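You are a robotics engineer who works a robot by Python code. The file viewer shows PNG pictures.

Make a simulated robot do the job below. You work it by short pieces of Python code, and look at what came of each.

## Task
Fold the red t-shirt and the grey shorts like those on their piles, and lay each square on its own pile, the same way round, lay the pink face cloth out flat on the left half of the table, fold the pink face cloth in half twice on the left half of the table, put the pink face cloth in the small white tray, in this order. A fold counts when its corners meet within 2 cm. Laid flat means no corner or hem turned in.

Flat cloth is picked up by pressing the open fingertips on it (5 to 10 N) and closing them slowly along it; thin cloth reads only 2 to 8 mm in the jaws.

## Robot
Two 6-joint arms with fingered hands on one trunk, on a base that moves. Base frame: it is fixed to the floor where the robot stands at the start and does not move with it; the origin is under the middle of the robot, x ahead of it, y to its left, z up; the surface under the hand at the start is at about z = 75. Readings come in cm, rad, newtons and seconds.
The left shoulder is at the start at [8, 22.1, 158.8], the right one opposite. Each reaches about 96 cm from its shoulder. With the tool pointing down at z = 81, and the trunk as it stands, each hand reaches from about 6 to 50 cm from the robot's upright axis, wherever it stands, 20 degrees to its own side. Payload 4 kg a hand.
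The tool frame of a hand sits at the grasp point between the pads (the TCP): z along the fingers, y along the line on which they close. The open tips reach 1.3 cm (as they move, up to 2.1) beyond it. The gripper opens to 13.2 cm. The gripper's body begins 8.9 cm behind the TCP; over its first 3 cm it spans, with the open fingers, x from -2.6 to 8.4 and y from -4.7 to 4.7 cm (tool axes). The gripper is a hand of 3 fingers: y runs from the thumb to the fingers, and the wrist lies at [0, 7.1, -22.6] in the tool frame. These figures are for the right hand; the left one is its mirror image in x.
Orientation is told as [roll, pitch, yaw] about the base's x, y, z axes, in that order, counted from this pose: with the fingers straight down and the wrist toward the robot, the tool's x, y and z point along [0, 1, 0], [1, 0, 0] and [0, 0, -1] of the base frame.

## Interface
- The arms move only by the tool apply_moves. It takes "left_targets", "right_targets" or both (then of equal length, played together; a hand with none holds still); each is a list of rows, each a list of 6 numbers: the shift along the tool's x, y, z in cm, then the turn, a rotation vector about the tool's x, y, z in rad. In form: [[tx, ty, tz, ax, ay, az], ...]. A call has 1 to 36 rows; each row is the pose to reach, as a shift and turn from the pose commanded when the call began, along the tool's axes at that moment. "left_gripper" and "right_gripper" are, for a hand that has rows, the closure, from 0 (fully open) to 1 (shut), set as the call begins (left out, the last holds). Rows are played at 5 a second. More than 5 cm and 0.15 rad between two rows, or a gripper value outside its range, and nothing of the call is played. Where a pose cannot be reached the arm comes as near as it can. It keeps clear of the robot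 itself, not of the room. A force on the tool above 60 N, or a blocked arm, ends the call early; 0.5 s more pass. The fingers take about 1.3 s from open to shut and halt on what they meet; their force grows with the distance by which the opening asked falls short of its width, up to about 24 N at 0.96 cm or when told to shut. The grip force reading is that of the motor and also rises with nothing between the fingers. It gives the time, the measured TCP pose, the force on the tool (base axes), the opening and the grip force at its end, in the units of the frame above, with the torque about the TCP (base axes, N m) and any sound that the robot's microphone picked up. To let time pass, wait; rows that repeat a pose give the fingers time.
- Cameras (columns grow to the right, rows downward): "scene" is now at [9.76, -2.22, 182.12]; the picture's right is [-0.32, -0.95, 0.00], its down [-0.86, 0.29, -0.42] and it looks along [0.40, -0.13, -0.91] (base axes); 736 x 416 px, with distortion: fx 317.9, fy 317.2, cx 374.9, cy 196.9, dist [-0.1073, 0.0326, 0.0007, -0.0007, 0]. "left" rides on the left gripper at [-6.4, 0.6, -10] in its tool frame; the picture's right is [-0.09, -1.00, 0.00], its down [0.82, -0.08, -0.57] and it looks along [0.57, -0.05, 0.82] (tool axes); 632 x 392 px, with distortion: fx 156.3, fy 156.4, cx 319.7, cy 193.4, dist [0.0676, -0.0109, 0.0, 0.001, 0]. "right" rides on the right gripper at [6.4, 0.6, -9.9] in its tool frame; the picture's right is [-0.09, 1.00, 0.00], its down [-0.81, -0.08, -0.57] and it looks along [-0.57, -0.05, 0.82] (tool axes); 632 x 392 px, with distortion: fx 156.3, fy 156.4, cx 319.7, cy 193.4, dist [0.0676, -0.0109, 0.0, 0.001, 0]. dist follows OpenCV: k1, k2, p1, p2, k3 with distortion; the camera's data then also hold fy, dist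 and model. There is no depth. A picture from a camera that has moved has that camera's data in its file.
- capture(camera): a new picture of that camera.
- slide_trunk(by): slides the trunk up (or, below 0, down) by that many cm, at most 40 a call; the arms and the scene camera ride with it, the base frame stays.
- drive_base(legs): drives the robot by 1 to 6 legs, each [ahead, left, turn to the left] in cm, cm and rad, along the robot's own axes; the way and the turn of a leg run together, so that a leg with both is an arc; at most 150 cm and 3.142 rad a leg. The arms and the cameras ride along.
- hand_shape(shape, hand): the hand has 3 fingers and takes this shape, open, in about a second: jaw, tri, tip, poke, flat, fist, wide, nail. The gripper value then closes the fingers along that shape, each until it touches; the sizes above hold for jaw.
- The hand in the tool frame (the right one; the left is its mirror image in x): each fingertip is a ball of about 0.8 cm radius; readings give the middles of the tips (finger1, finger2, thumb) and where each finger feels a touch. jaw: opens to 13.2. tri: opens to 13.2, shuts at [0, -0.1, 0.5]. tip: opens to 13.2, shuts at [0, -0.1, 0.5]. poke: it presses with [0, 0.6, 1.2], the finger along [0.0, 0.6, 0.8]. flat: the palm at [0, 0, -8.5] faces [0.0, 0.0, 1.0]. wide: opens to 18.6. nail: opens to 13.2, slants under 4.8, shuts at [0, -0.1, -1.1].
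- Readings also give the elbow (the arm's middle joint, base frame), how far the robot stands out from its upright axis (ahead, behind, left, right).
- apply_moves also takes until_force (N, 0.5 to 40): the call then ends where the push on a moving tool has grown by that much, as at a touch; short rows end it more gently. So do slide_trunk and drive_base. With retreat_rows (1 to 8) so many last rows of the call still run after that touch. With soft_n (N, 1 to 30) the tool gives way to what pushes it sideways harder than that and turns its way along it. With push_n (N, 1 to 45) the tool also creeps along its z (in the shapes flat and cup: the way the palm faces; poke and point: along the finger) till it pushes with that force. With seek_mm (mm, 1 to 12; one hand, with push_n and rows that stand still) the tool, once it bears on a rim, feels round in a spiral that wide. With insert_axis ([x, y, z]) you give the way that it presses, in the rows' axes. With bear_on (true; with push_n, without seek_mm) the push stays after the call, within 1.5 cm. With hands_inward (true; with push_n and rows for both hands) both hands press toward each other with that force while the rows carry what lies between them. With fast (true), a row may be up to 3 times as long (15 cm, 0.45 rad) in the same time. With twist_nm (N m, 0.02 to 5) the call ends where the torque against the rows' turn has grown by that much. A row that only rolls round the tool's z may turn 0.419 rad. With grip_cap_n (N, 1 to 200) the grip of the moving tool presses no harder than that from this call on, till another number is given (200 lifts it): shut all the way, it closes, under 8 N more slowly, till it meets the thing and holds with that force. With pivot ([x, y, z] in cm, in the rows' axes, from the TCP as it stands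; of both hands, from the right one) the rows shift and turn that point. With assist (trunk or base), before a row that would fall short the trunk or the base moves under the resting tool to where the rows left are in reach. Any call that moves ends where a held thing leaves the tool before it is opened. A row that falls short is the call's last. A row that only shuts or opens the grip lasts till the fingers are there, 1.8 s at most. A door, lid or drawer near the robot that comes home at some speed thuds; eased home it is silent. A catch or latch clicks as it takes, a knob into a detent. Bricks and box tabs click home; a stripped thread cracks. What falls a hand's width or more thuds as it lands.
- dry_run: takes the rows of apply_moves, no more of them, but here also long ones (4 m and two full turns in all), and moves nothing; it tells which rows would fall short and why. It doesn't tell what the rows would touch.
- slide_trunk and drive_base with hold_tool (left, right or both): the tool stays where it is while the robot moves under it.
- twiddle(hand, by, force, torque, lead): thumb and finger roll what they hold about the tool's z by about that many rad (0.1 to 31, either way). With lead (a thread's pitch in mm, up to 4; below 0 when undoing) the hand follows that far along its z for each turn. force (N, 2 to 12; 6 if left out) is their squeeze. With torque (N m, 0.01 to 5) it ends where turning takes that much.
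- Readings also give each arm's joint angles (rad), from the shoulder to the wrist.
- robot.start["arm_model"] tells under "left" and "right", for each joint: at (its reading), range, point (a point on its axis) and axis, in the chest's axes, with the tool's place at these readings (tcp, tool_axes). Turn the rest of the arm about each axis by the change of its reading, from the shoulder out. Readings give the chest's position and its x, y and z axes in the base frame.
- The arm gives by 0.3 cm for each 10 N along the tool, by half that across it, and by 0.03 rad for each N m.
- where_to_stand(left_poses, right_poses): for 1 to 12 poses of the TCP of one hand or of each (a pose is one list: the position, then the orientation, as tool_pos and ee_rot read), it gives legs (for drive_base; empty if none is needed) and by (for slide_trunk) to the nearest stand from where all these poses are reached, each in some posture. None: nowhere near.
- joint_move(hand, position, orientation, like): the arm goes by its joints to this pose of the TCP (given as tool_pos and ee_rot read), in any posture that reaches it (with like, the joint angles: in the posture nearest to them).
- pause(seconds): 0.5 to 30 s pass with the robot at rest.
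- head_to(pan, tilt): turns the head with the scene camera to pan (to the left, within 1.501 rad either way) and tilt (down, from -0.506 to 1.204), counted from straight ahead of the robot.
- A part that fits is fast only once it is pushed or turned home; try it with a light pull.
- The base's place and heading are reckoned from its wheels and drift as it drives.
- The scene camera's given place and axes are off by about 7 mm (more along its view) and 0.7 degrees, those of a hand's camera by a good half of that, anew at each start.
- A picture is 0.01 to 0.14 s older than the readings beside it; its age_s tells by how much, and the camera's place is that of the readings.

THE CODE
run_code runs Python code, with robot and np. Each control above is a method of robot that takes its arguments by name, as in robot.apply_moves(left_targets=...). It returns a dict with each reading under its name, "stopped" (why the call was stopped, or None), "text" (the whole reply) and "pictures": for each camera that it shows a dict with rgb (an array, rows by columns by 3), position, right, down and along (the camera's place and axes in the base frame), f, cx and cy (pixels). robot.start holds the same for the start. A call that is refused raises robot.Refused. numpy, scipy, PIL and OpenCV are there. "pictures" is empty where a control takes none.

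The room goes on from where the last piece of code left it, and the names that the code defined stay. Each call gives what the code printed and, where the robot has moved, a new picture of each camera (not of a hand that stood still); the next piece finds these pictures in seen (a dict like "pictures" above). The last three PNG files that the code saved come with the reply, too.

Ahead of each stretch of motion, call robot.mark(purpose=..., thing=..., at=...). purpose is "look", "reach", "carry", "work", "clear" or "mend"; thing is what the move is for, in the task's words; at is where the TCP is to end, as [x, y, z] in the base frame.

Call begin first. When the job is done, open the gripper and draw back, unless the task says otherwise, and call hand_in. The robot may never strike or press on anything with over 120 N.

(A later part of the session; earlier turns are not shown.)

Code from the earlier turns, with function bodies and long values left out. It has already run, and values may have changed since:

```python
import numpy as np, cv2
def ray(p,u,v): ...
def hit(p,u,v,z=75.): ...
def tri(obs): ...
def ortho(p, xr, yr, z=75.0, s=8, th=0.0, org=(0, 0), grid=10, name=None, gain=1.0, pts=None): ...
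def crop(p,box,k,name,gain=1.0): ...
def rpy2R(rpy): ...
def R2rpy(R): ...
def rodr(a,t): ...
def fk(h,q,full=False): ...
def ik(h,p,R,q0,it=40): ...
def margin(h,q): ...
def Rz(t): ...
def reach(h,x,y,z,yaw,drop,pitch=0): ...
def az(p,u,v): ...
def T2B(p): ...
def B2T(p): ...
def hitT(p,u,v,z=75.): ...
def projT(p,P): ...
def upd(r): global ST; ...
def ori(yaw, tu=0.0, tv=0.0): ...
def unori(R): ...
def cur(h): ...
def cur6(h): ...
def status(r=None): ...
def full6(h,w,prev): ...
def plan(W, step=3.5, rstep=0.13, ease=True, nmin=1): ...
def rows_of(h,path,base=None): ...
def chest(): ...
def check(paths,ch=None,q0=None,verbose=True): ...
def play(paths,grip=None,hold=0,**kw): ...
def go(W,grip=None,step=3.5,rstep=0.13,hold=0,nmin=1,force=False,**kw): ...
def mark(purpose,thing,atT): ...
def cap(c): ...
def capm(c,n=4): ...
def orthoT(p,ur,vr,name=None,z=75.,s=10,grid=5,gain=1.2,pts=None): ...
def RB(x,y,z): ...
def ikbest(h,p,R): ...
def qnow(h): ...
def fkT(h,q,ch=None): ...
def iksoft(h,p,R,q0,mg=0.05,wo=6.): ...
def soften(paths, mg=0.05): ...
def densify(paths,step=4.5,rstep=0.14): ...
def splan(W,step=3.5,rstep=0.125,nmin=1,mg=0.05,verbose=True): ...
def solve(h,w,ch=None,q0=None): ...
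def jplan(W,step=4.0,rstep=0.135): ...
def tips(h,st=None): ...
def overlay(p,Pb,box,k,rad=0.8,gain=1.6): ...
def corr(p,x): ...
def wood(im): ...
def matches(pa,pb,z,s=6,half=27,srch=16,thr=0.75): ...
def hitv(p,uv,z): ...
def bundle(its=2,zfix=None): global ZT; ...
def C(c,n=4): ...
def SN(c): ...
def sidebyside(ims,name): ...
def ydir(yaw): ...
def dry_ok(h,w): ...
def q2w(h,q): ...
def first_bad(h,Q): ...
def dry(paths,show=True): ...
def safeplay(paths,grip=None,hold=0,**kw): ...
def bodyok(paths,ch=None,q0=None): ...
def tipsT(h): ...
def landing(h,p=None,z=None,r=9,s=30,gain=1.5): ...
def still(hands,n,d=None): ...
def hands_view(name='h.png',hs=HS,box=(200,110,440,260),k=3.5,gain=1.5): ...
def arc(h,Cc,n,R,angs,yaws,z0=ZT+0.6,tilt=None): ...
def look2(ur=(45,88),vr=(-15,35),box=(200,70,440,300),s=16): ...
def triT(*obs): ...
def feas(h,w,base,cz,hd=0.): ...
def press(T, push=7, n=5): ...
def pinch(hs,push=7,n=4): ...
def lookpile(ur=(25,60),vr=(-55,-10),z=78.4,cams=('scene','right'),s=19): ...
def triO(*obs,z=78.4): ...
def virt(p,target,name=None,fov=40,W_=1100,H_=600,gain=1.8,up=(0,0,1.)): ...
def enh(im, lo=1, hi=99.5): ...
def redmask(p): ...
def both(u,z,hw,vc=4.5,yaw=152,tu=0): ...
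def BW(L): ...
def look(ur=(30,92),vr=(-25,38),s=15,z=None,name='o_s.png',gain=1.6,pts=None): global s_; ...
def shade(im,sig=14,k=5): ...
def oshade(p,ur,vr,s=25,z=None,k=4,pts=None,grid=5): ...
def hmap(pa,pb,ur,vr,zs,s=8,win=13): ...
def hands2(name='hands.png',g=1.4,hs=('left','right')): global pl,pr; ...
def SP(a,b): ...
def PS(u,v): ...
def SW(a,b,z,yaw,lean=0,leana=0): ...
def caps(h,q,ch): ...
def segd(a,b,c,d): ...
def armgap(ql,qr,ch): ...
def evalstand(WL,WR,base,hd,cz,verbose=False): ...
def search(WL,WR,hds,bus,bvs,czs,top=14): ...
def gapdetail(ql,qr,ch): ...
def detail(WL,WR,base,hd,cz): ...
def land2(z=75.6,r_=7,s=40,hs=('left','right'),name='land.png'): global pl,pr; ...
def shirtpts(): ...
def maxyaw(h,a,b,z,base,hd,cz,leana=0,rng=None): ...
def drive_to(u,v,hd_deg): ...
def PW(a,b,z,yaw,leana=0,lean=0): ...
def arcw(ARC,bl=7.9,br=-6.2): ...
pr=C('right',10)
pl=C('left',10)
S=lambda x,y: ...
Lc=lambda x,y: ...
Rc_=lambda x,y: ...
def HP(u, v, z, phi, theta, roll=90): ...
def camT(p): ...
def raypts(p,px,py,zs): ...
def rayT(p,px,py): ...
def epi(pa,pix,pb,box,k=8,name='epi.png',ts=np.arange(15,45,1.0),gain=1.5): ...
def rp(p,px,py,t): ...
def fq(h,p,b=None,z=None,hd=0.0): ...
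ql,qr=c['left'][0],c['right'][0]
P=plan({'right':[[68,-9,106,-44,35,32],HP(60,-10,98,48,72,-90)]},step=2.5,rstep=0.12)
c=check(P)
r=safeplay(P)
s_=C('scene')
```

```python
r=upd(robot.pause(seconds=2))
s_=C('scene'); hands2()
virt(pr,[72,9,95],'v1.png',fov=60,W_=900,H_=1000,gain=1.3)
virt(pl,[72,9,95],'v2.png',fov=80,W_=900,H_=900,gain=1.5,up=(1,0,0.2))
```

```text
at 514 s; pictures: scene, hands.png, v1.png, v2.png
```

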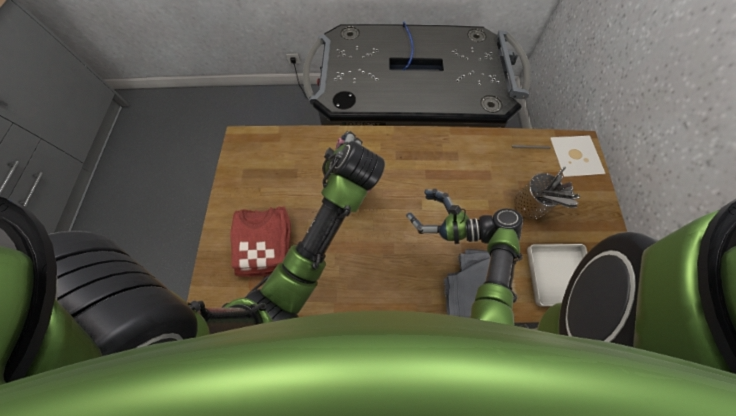

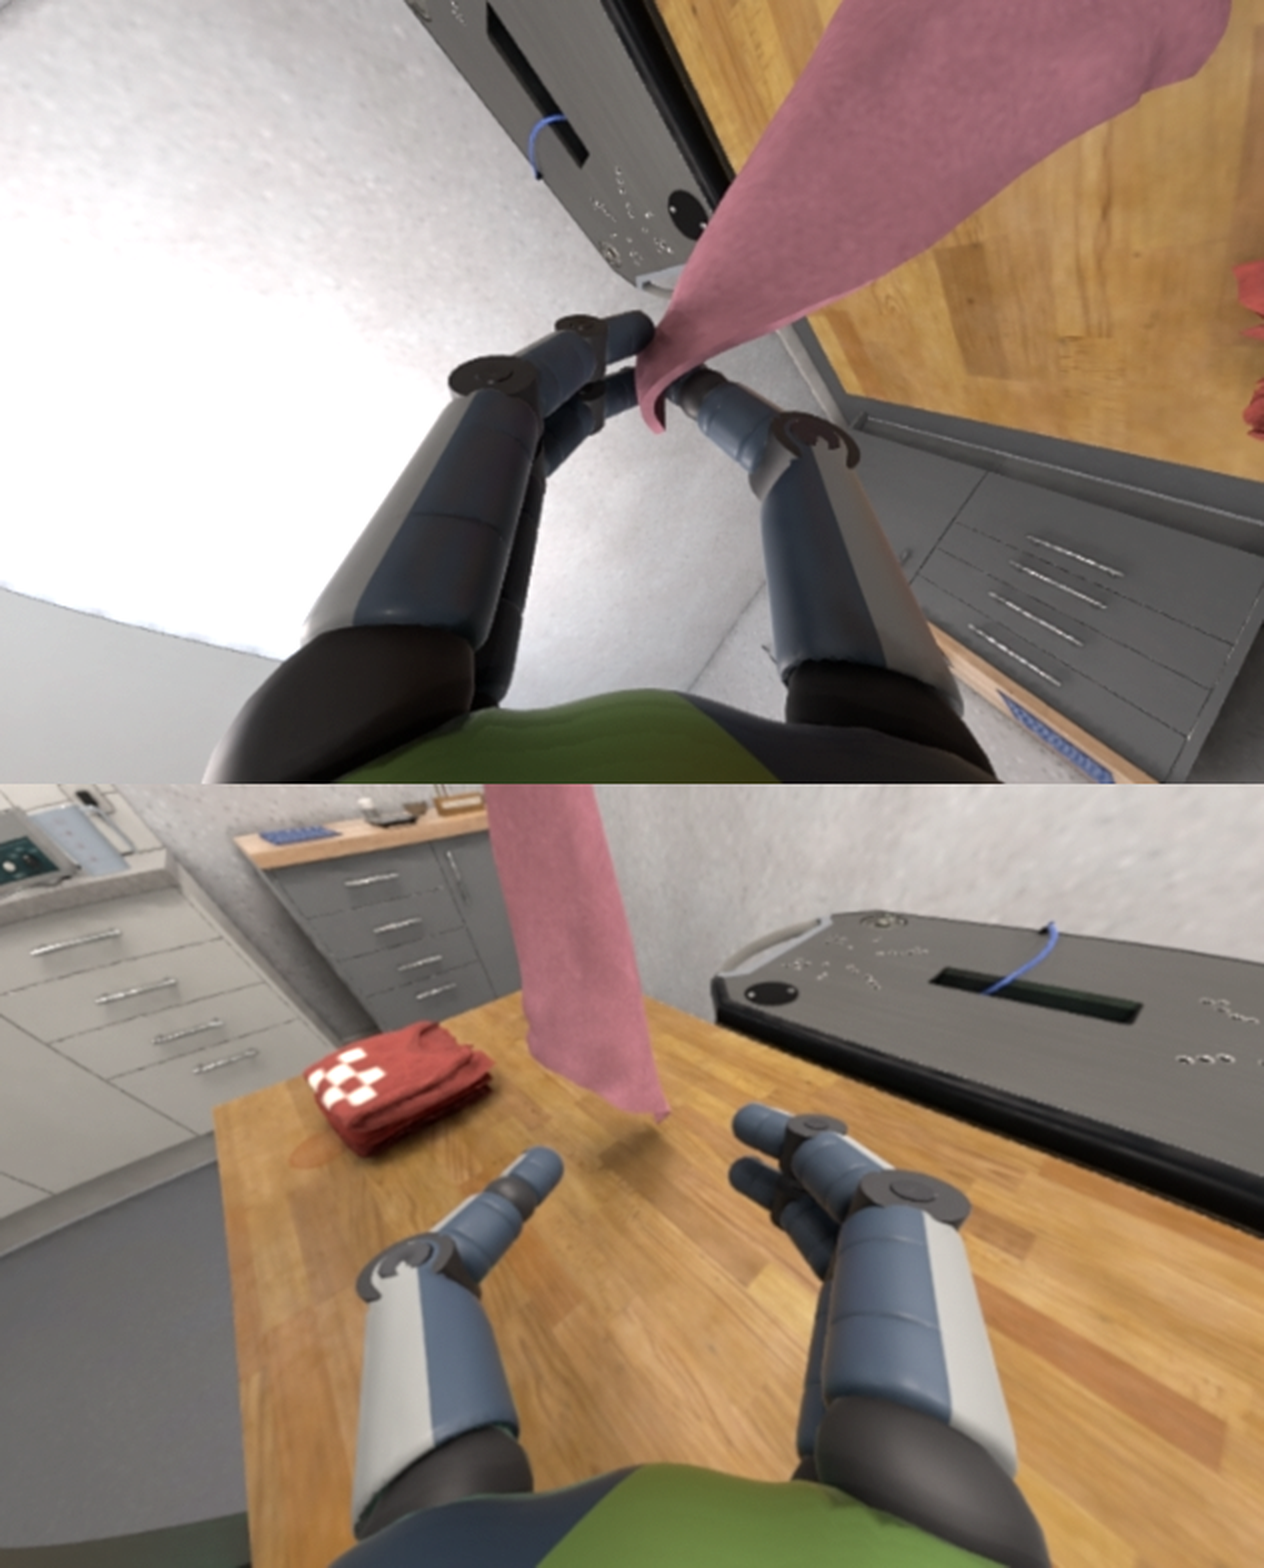

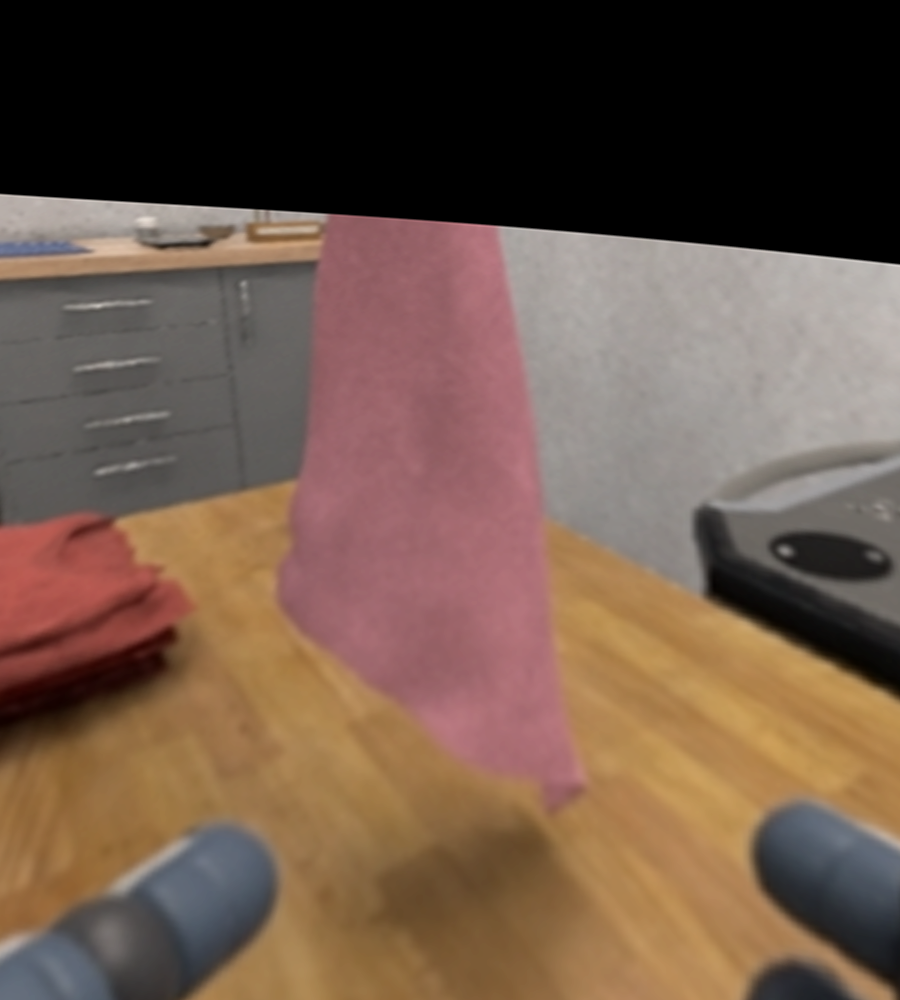

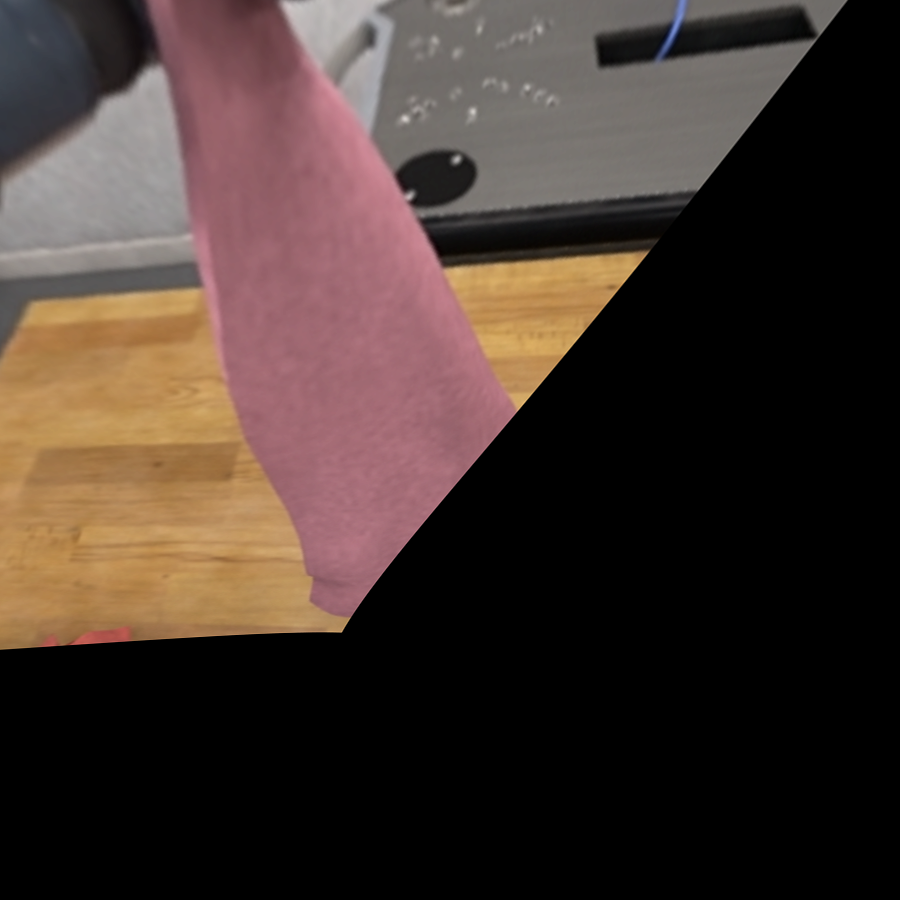

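```python
for pos in [(72,10,112),(70,6,112)]:
  for p in [[-110,45,-20],[-130,35,-28],[-150,22,-35],[-150,30,-20],[-170,10,-38],[60,30,-20],[100,10,-15],[130,-10,-16]]:
    print(pos,p,fq('left',[*pos,*p]))
# silhouette check
epi(pr,[(330,168),(334,160),(265,128),(262,100),(300,150)],pl,(400,0,632,160),k=5,ts=np.arange(25,50,1.0))
```

```text
(72, 10, 112) [-110, 45, -20] (False, [-0.36, 0.14, 2.12, -0.65, -1.46, 3.0])
(72, 10, 112) [-130, 35, -28] (False, [-0.28, 0.06, 2.14, -0.41, -1.27, 3.0])
(72, 10, 112) [-150, 22, -35] (False, [-0.16, 0.01, 2.09, -0.03, -1.13, 3.0])
(72, 10, 112) [-150, 30, -20] (False, [-0.37, 0.0, 2.13, -0.47, -1.13, 3.0])
(72, 10, 112) [-170, 10, -38] (False, [-0.07, 0.02, 2.0, 0.34, -1.1, 3.0])
(72, 10, 112) [60, 30, -20] (True, [-0.05, 0.06, 1.93, 0.95, -1.74, 1.16])
(72, 10, 112) [100, 10, -15] (True, [-0.07, 0.14, 1.88, 0.91, -1.56, 1.98])
(72, 10, 112) [130, -10, -16] (True, [-0.08, 0.26, 1.76, 0.73, -1.55, 2.64])
(70, 6, 112) [-110, 45, -20] (False, [-0.48, 0.17, 2.11, -0.74, -1.53, 3.0])
(70, 6, 112) [-130, 35, -28] (False, [-0.41, 0.08, 2.14, -0.51, -1.34, 3.0])
(70, 6, 112) [-150, 22, -35] (False, [-0.28, 0.01, 2.12, -0.14, -1.17, 3.0])
(70, 6, 112) [-150, 30, -20] (False, [-0.5, 0.03, 2.13, -0.58, -1.21, 3.0])
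(70, 6, 112) [-170, 10, -38] (False, [-0.18, -0.0, 2.04, 0.23, -1.09, 3.0])
(70, 6, 112) [60, 30, -20] (True, [-0.16, 0.02, 1.98, 0.91, -1.67, 1.23])
(70, 6, 112) [100, 10, -15] (True, [-0.17, 0.1, 1.93, 0.86, -1.5, 2.05])
(70, 6, 112) [130, -10, -16] (True, [-0.18, 0.22, 1.81, 0.69, -1.51, 2.71])
Traceback (most recent call last):
  File "code202", line 5, in <module>
    epi(pr,[(330,168),(334,160),(265,128),(262,100),(300,150)],pl,(400,0,632,160),k=5,ts=np.arange(25,50,1.0))
    ~~~^^^^^^^^^^^^^^^^^^^^^^^^^^^^^^^^^^^^^^^^^^^^^^^^^^^^^^^^^^^^^^^^^^^^^^^^^^^^^^^^^^^^^^^^^^^^^^^^^^^^^^^
  File "code190", line 19, in epi
    c=(int((q[0]-x0+0.5)*k),int((q[1]-y0+0.5)*k))
       ~~~^^^^^^^^^^^^^^^^^
ValueError: cannot convert float NaN to integer
at 514 s; pictures: none, as the robot has not moved
```

```python
for fin in [[-130,35,-28],[-150,22,-35],[-170,10,-38]]:
    P=plan({'left':[[71,9,112,-95,50,-15],[70,8,112,*fin]]},step=3,rstep=0.13)
    c=check(P); print(bodyok(P))
```

```text
chk left n 13 err 0.00 margin [1.27 0.96 0.42 2.   0.23 1.49] maxdq [0.04 0.02 0.02 0.08 0.08 0.15] |q5|min 1.11 elbow zmin 119 qend [-0.43 -0.2   2.14 -0.58 -1.11 -1.51]
True
 chk left n 15 err 0.01 margin [1.27 0.97 0.42 2.   0.23 0.93] maxdq [0.06 0.02 0.02 0.16 0.08 0.2 ] |q5|min 1.01 elbow zmin 119 qend [-0.26 -0.16  2.13 -0.14 -1.01 -2.07]
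True
 chk left n 18 err 0.00 margin [1.27 0.96 0.42 2.   0.23 0.42] maxdq [0.06 0.03 0.03 0.19 0.08 0.21] |q5|min 0.99 elbow zmin 119 qend [-0.13 -0.08  2.07  0.28 -1.05 -2.59]
True
at 514 s; pictures: none, as the robot has not moved
```

```python
mark('work','pink face cloth',[70,8,112])
P=plan({'left':[[71,9,112,-95,48,-17],[70,8,112,-150,24,-36]]},step=3,rstep=0.11)
r=safeplay(P,hold=4)
status()
s_=C('scene'); hands2()
virt(pr,[70,8,95],'v1.png',fov=60,W_=900,H_=1000,gain=1.3)
virt(s_,[70,8,98],'v0.png',fov=22,W_=900,H_=900,gain=1.5)
```

```text
t 518.0 stopped None base [17.9  3. ] -0.289 chest z 156.72
  left [  70.     7.9  112.  -149.7   23.9  -36.3] F [-0.6  0.2 -0.1] w 0.01 gf 24.1 q [-0.25 -0.18  2.13 -0.14 -0.95 -2.05]
  right [ 60.  -10.   98.  -41.5  48.2  53.6] F [-0.2  0.   0.5] w 6.64 gf 0.0 q [ 0.42 -0.21  1.46  1.19 -1.88 -0.23]
at 519 s; pictures: scene, left, hands.png, v1.png, v0.png
```

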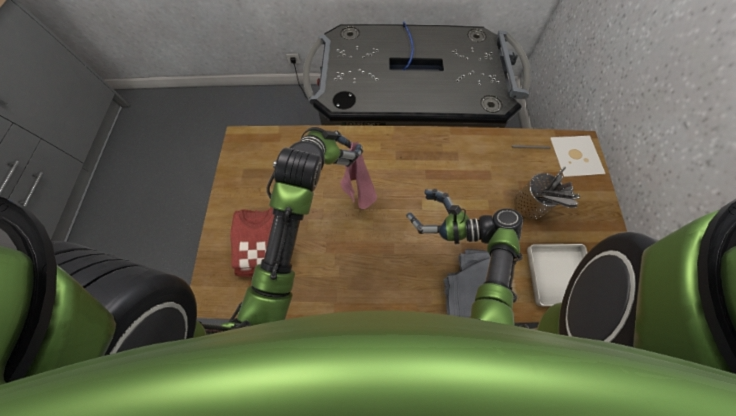

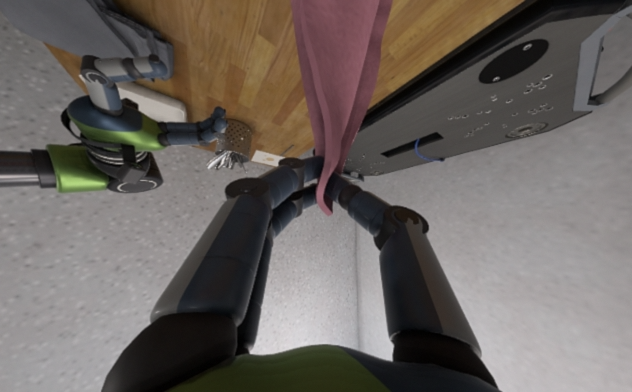

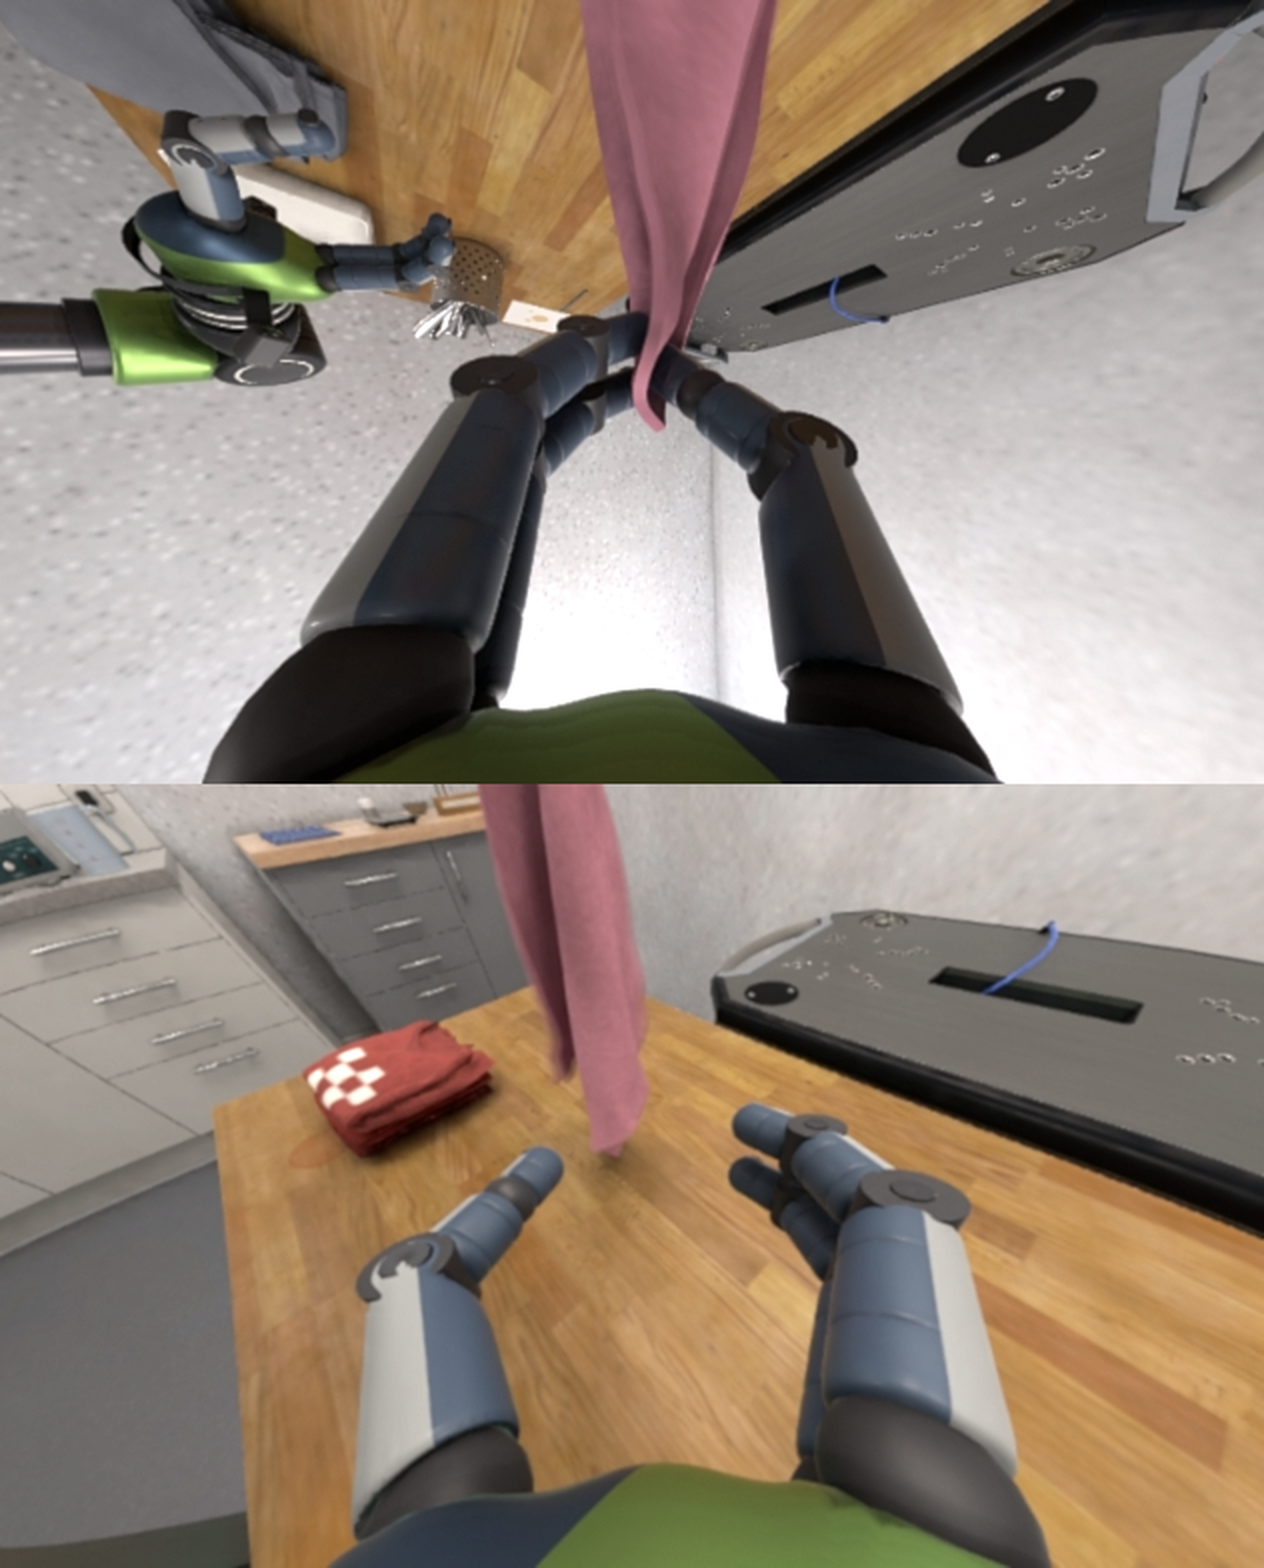

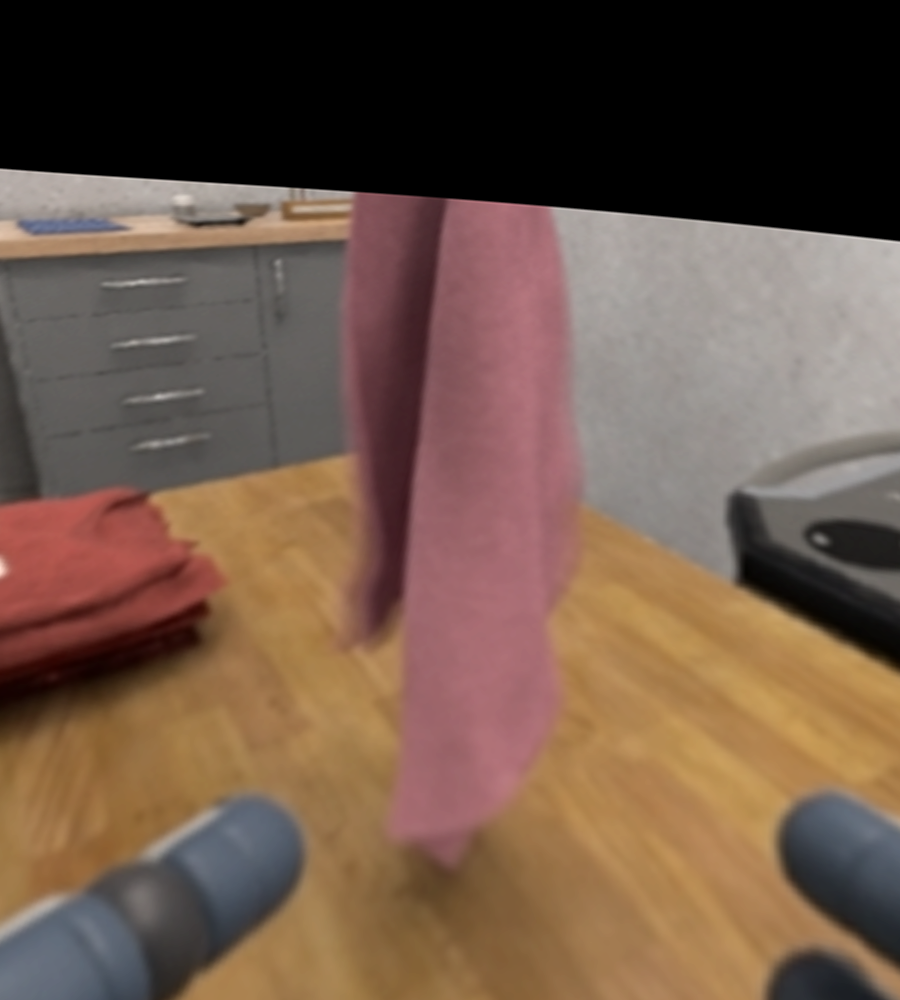

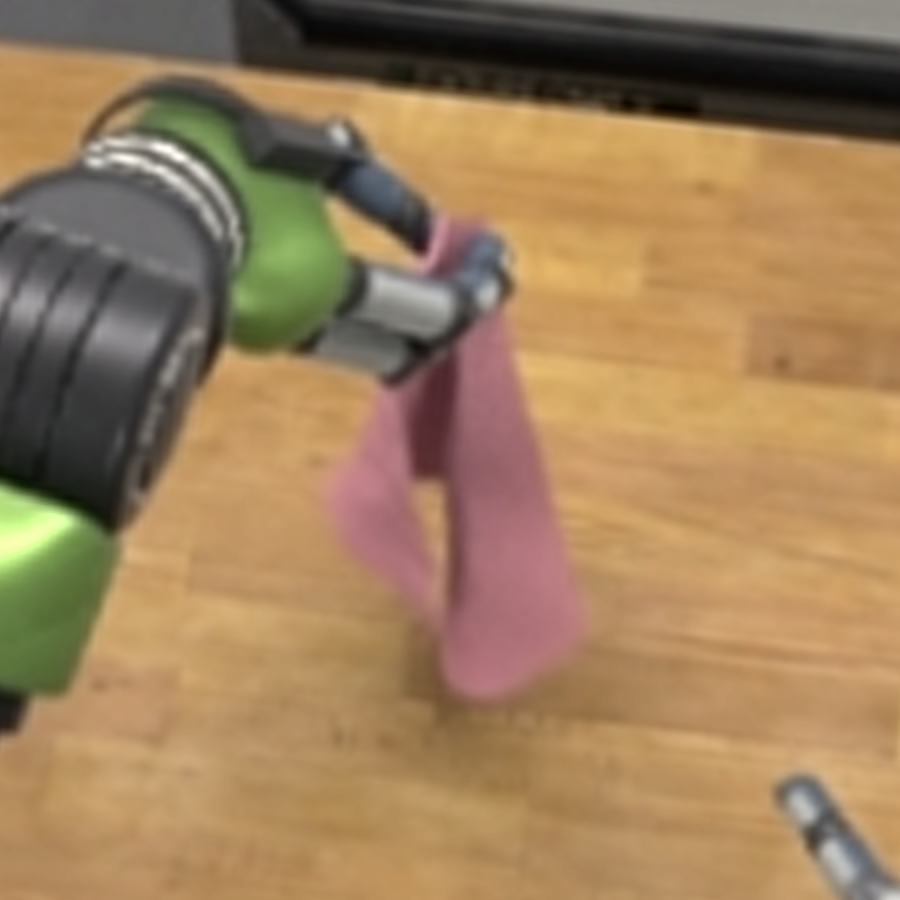

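```python
s_=C('scene'); hands2(hs=('right',))
crop(pr,(235,60,345,200),8,'c1.png',1.5)
crop(s_,(325,135,390,220),12,'c2.png',1.5)
```

```text
at 523 s; pictures: hands.png, c1.png, c2.png
```

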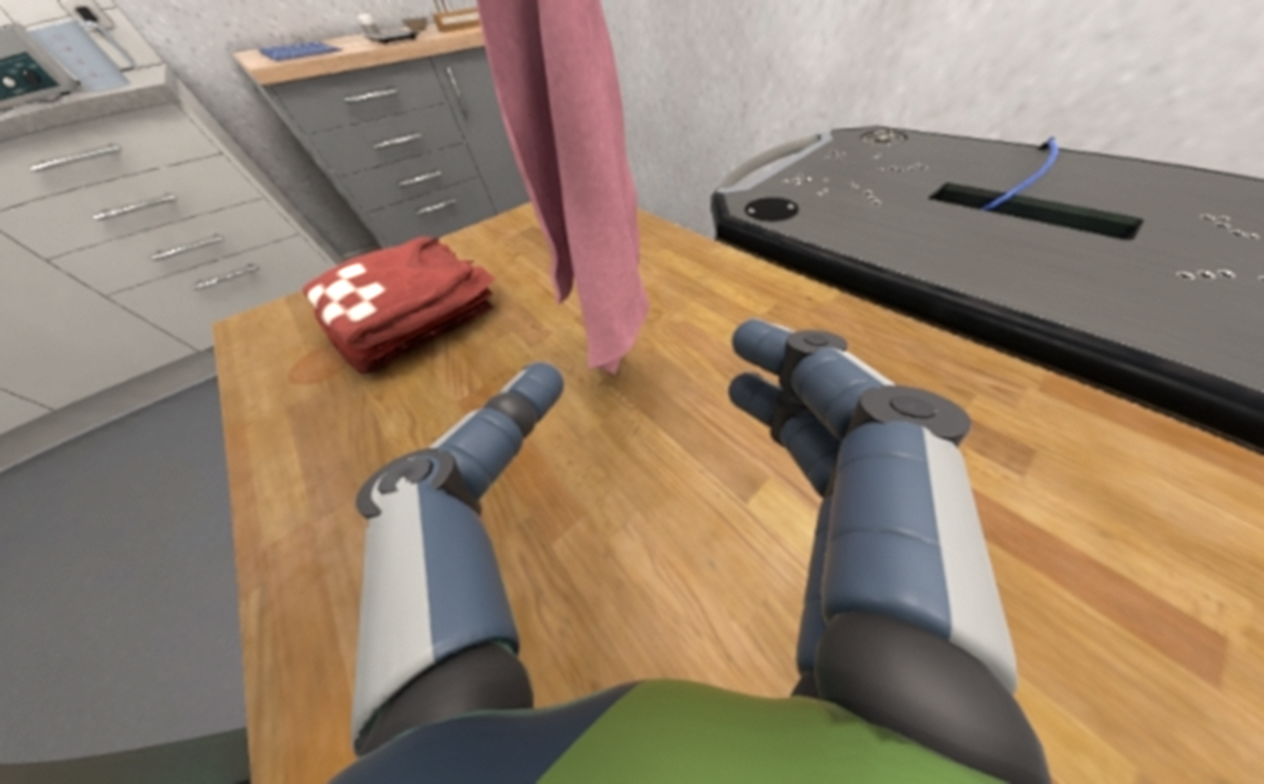

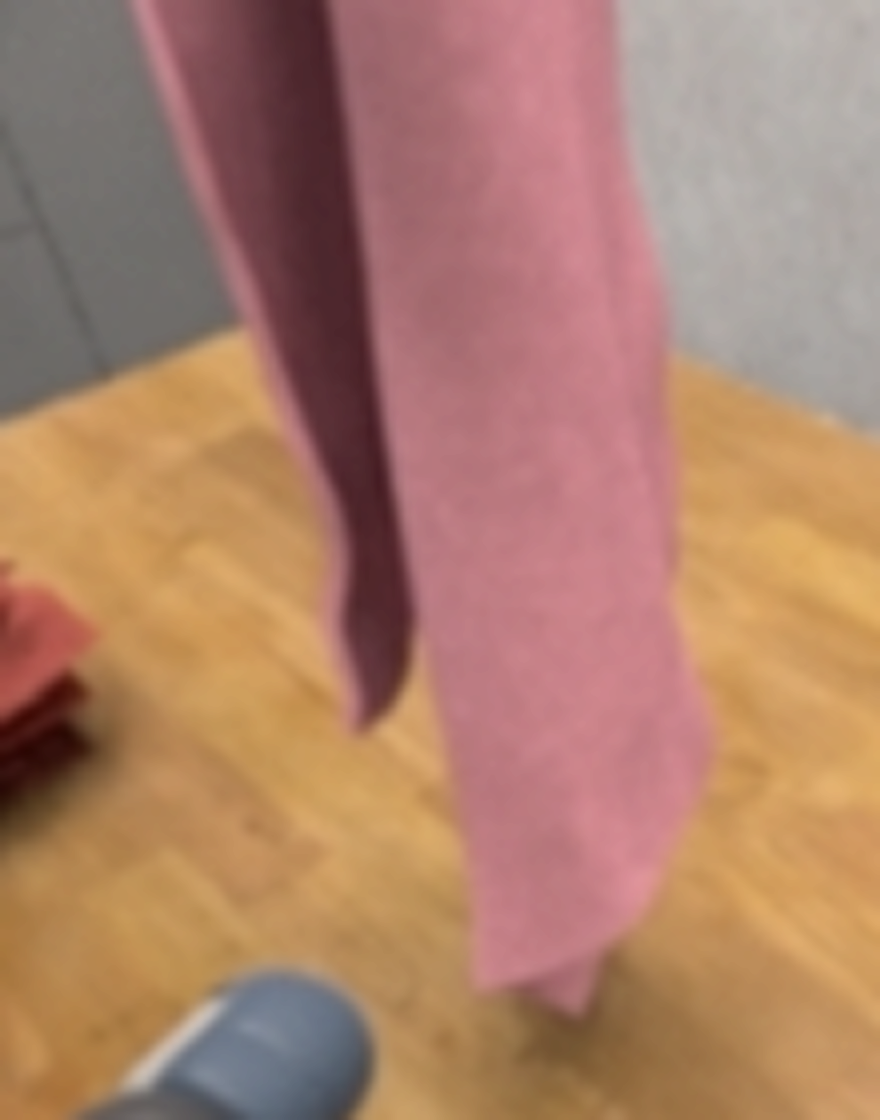

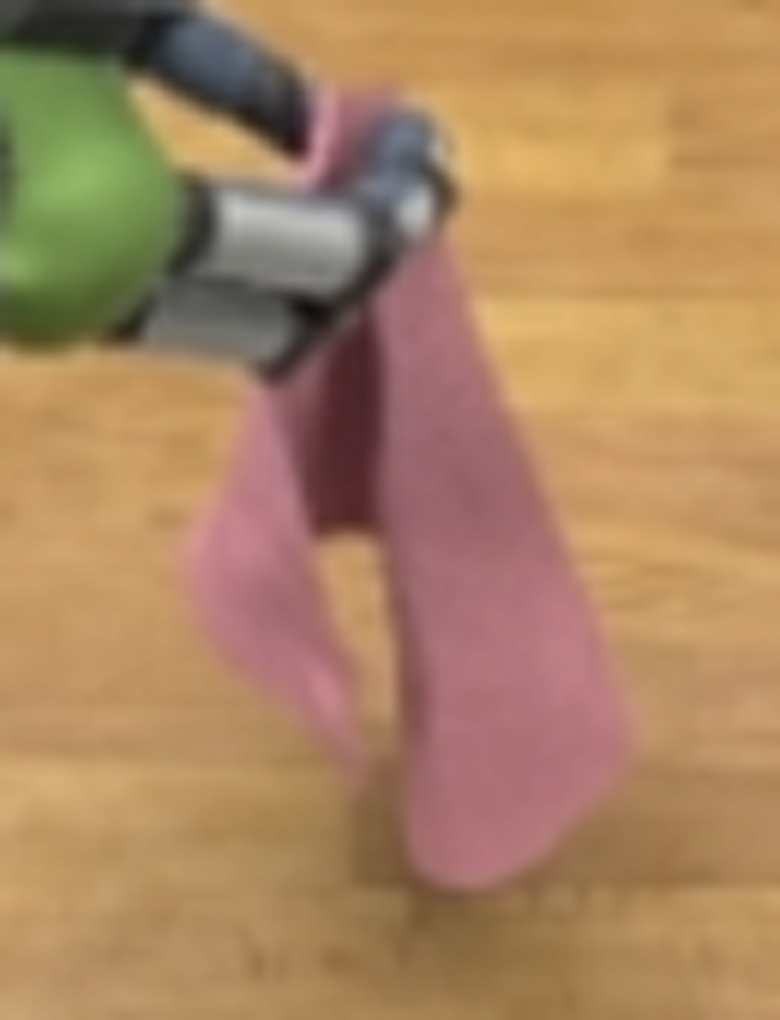

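```python
pix=[(279.6,151.3),(276.5,125),(262,95),(294.8,183),(306.8,187)]
epi(pr,pix,s_,(325,135,390,220),k=12,ts=np.arange(24,44,1.0))
X=triT((pr,279.6,151.3),(s_,354.8,200.6)); print(X)
print(camT(pr))
pr_d=pr
```

```text
(array([65.7,  9. , 88.3]), array([0.1, 0.1]))
[ 54.99827187 -15.94646806 107.46826875]
at 523 s; pictures: epi.png
```

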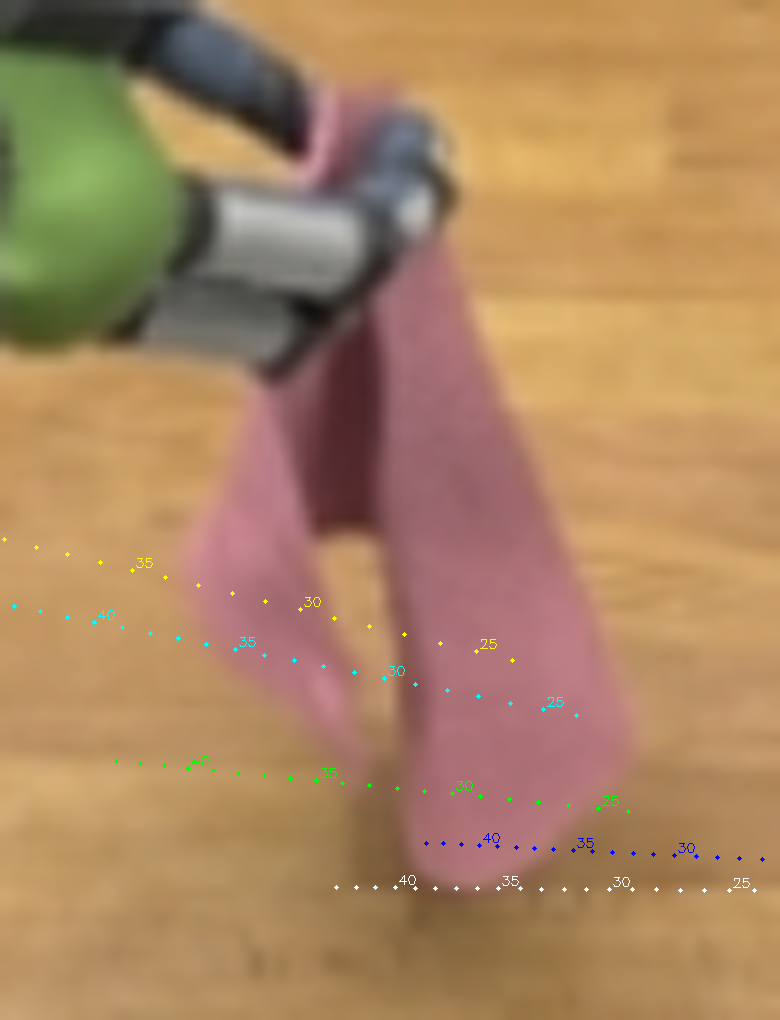

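```python
print('hem',rp(pr,276.5,125,31.3),rp(pr,262,95,29.2),'lower edge',rp(pr,276,130,35.5), rp(pr,286,138,37))
print('right wing low fold',rp(pr,294.8,183,37),'tip',rp(pr,306.8,187,41))
for px,py in [(323.5,153),(289,140),(283,100),(318,100),(316,170)]:
    epi(pr,[(323.5,153),(289,140),(283,100),(318,100),(316,170)],s_,(325,135,390,220),k=12,ts=np.arange(22,44,1.0))
    break
for t in (28,30,32,34,36): print(t,np.round(rp(pr,323.5,153,t),1),np.round(rp(pr,289,140,t),1))
```

```text
hem [66.91068699  9.22529571 93.17957832] [66.16442697  9.32195285 98.00973374] lower edge [67.9865453  12.4131471  90.51872654] [69.49369837 12.07170257 88.13268692]
right wing low fold [65.8900203   6.87240252 80.45588342] tip [68.85725627  6.89239003 76.36657889]
28 [69.7  0.4 90.2] [66.2  4.9 92.5]
30 [70.7  1.6 88.9] [67.   6.4 91.4]
32 [71.8  2.8 87.7] [67.8  7.9 90.4]
34 [72.8  4.  86.4] [68.6  9.4 89.3]
36 [73.9  5.1 85.2] [69.4 10.8 88.2]
at 523 s; pictures: epi.png
```

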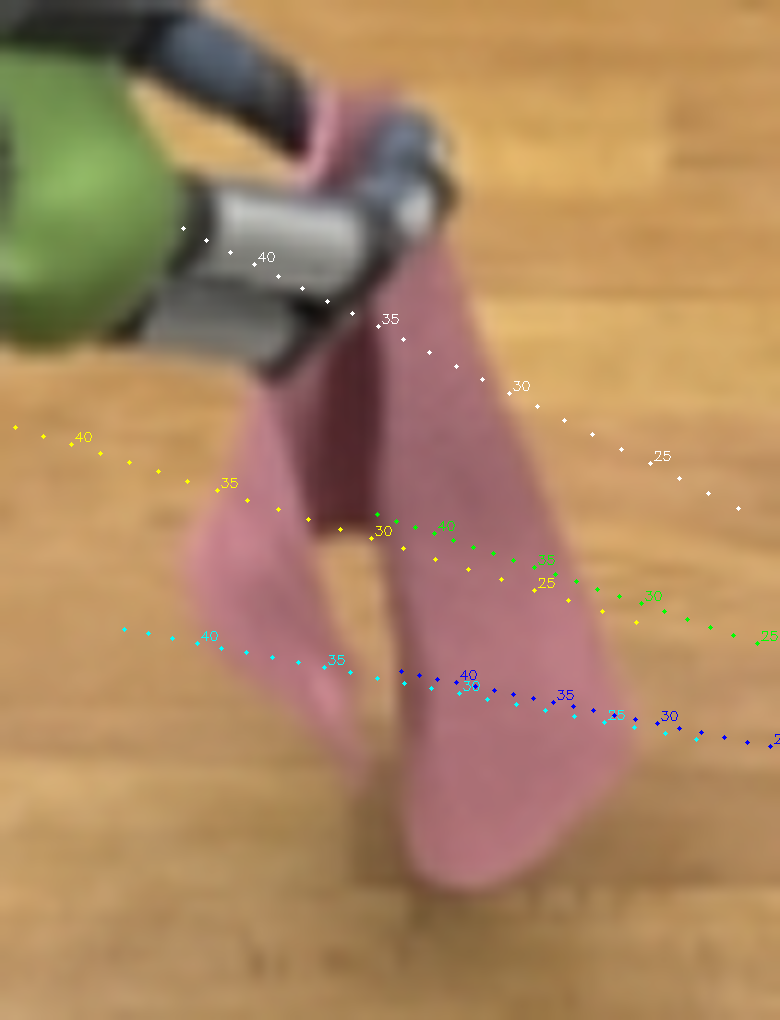

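```python
mark('reach','pink face cloth',[67,10,90.6])
print(fq('right',HP(67,10,90.6,20,74,-90)))
P=plan({'right':[HP(57,0,95,35,73,-90),HP(60.5,7.6,92,20,74,-90)]},step=3,rstep=0.12)
c=check(P); print(bodyok(P))
assert max(c[h][1] for h in c)<0.1
r=safeplay(P,grip={'right':0.76})
status()
s_=C('scene'); hands2(hs=('right',))
crop(s_,(325,135,410,250),9,'c2.png',1.5)
```

```text
(True, [-0.57, -0.07, 1.06, 2.13, -0.58, -0.58])
 chk right n 9 err 0.02 margin [1.21 0.74 1.04 0.67 0.16 2.4 ] maxdq [0.21 0.06 0.07 0.21 0.25 0.14] |q5|min 0.51 elbow zmin 119 qend [-0.66 -0.27  1.3   2.2  -0.51 -0.6 ]
True
t 525.4 stopped None base [17.9  3. ] -0.289 chest z 156.71
  left [  70.     7.9  112.  -149.7   23.9  -36.3] F [ 0.4 -0.4 -0.2] w 0.01 gf 24.0 q [-0.25 -0.18  2.13 -0.14 -0.95 -2.04]
  right [ 60.5   7.5  92.  -70.3  69.3  25.1] F [ 1.  -0.   0.2] w 3.14 gf 0.0 q [-0.66 -0.27  1.29  2.21 -0.51 -0.61]
at 526 s; pictures: scene, right, hands.png, c2.png
```

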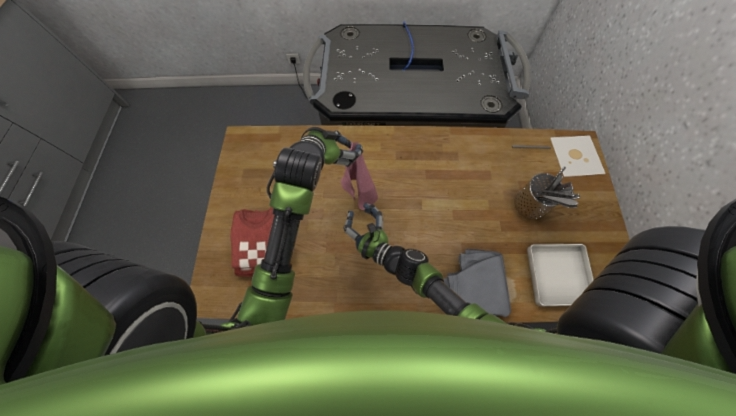

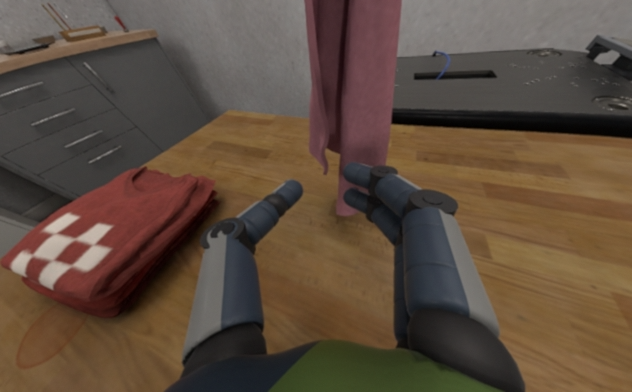

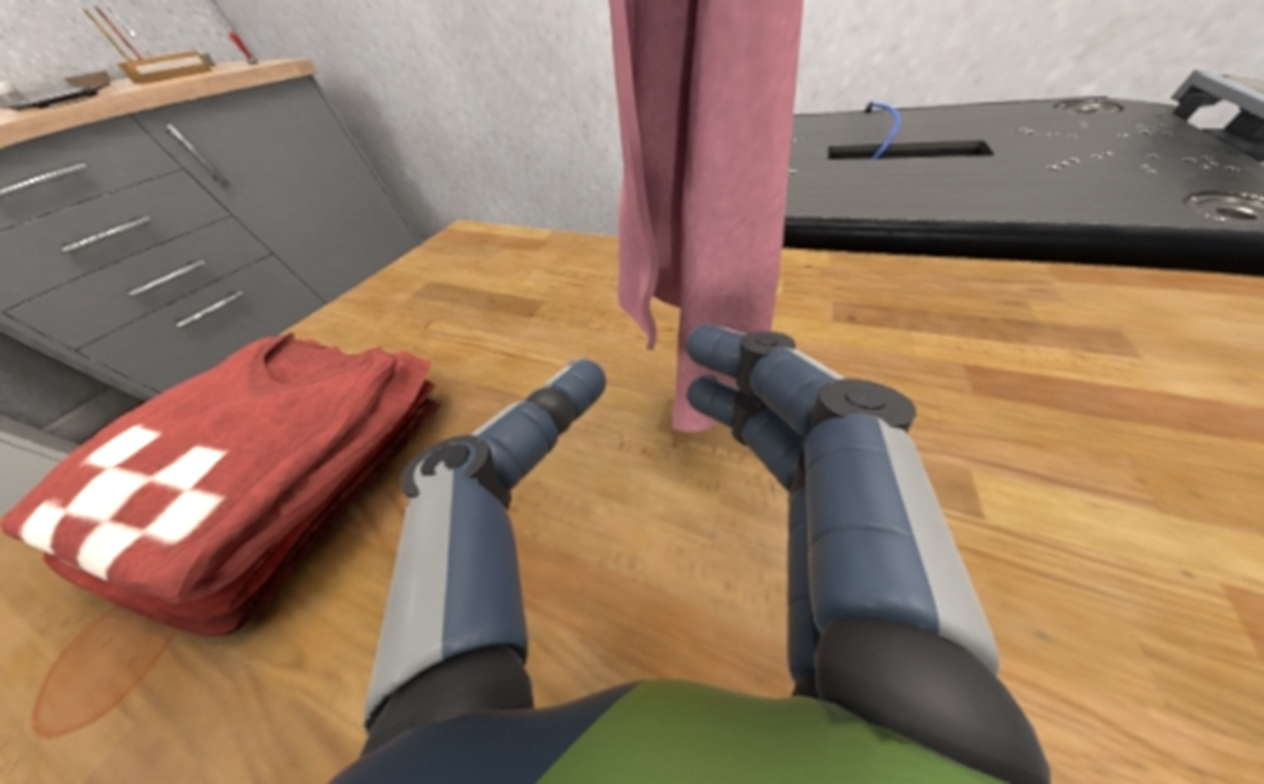

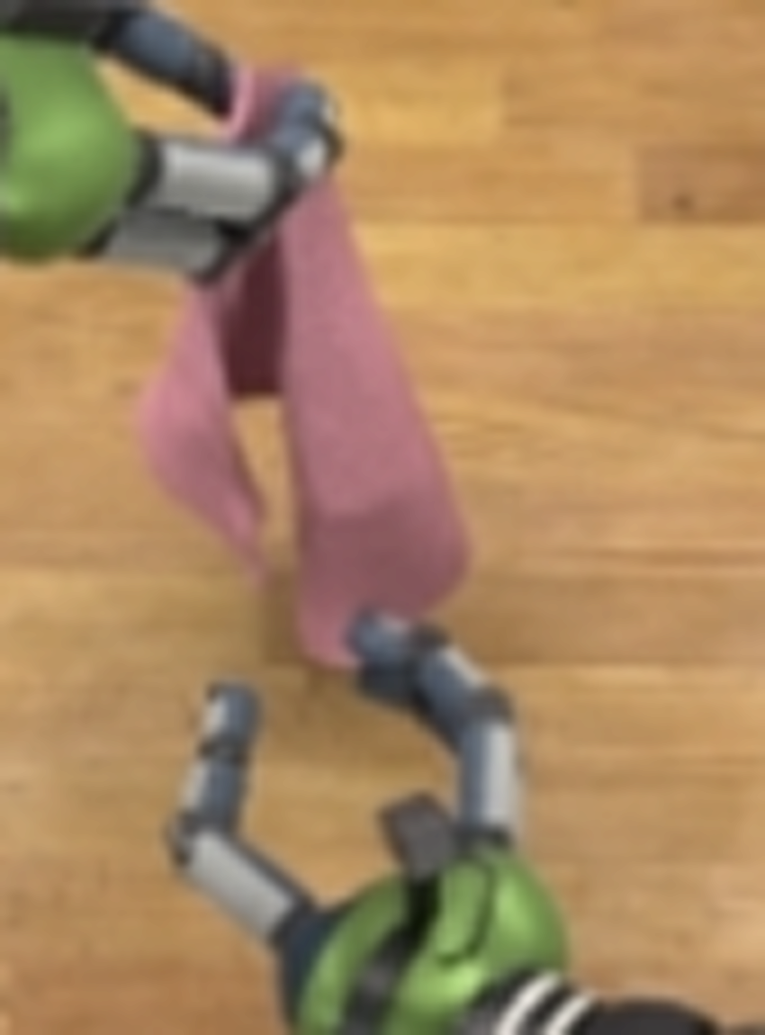

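```python
print(triT((pr,325.3,174.3),(pr_d,279.6,151.3)), triT((pr,325.3,174.3),(s_,354.3,200.0)))
crop(pr,(290,90,370,200),9,'c1.png',1.5)
epi(pr,[(325.3,174.3),(328,160),(328,130),(320,100),(309.5,150)],pr_d,(235,60,345,200),k=8,ts=np.arange(14,30,1.0))
```

```text
(array([65.9,  9.3, 88.2]), array([0.01, 0.01])) (array([65.8,  9.2, 88.3]), array([0.01, 0.01]))
at 526 s; pictures: c1.png, epi.png
```

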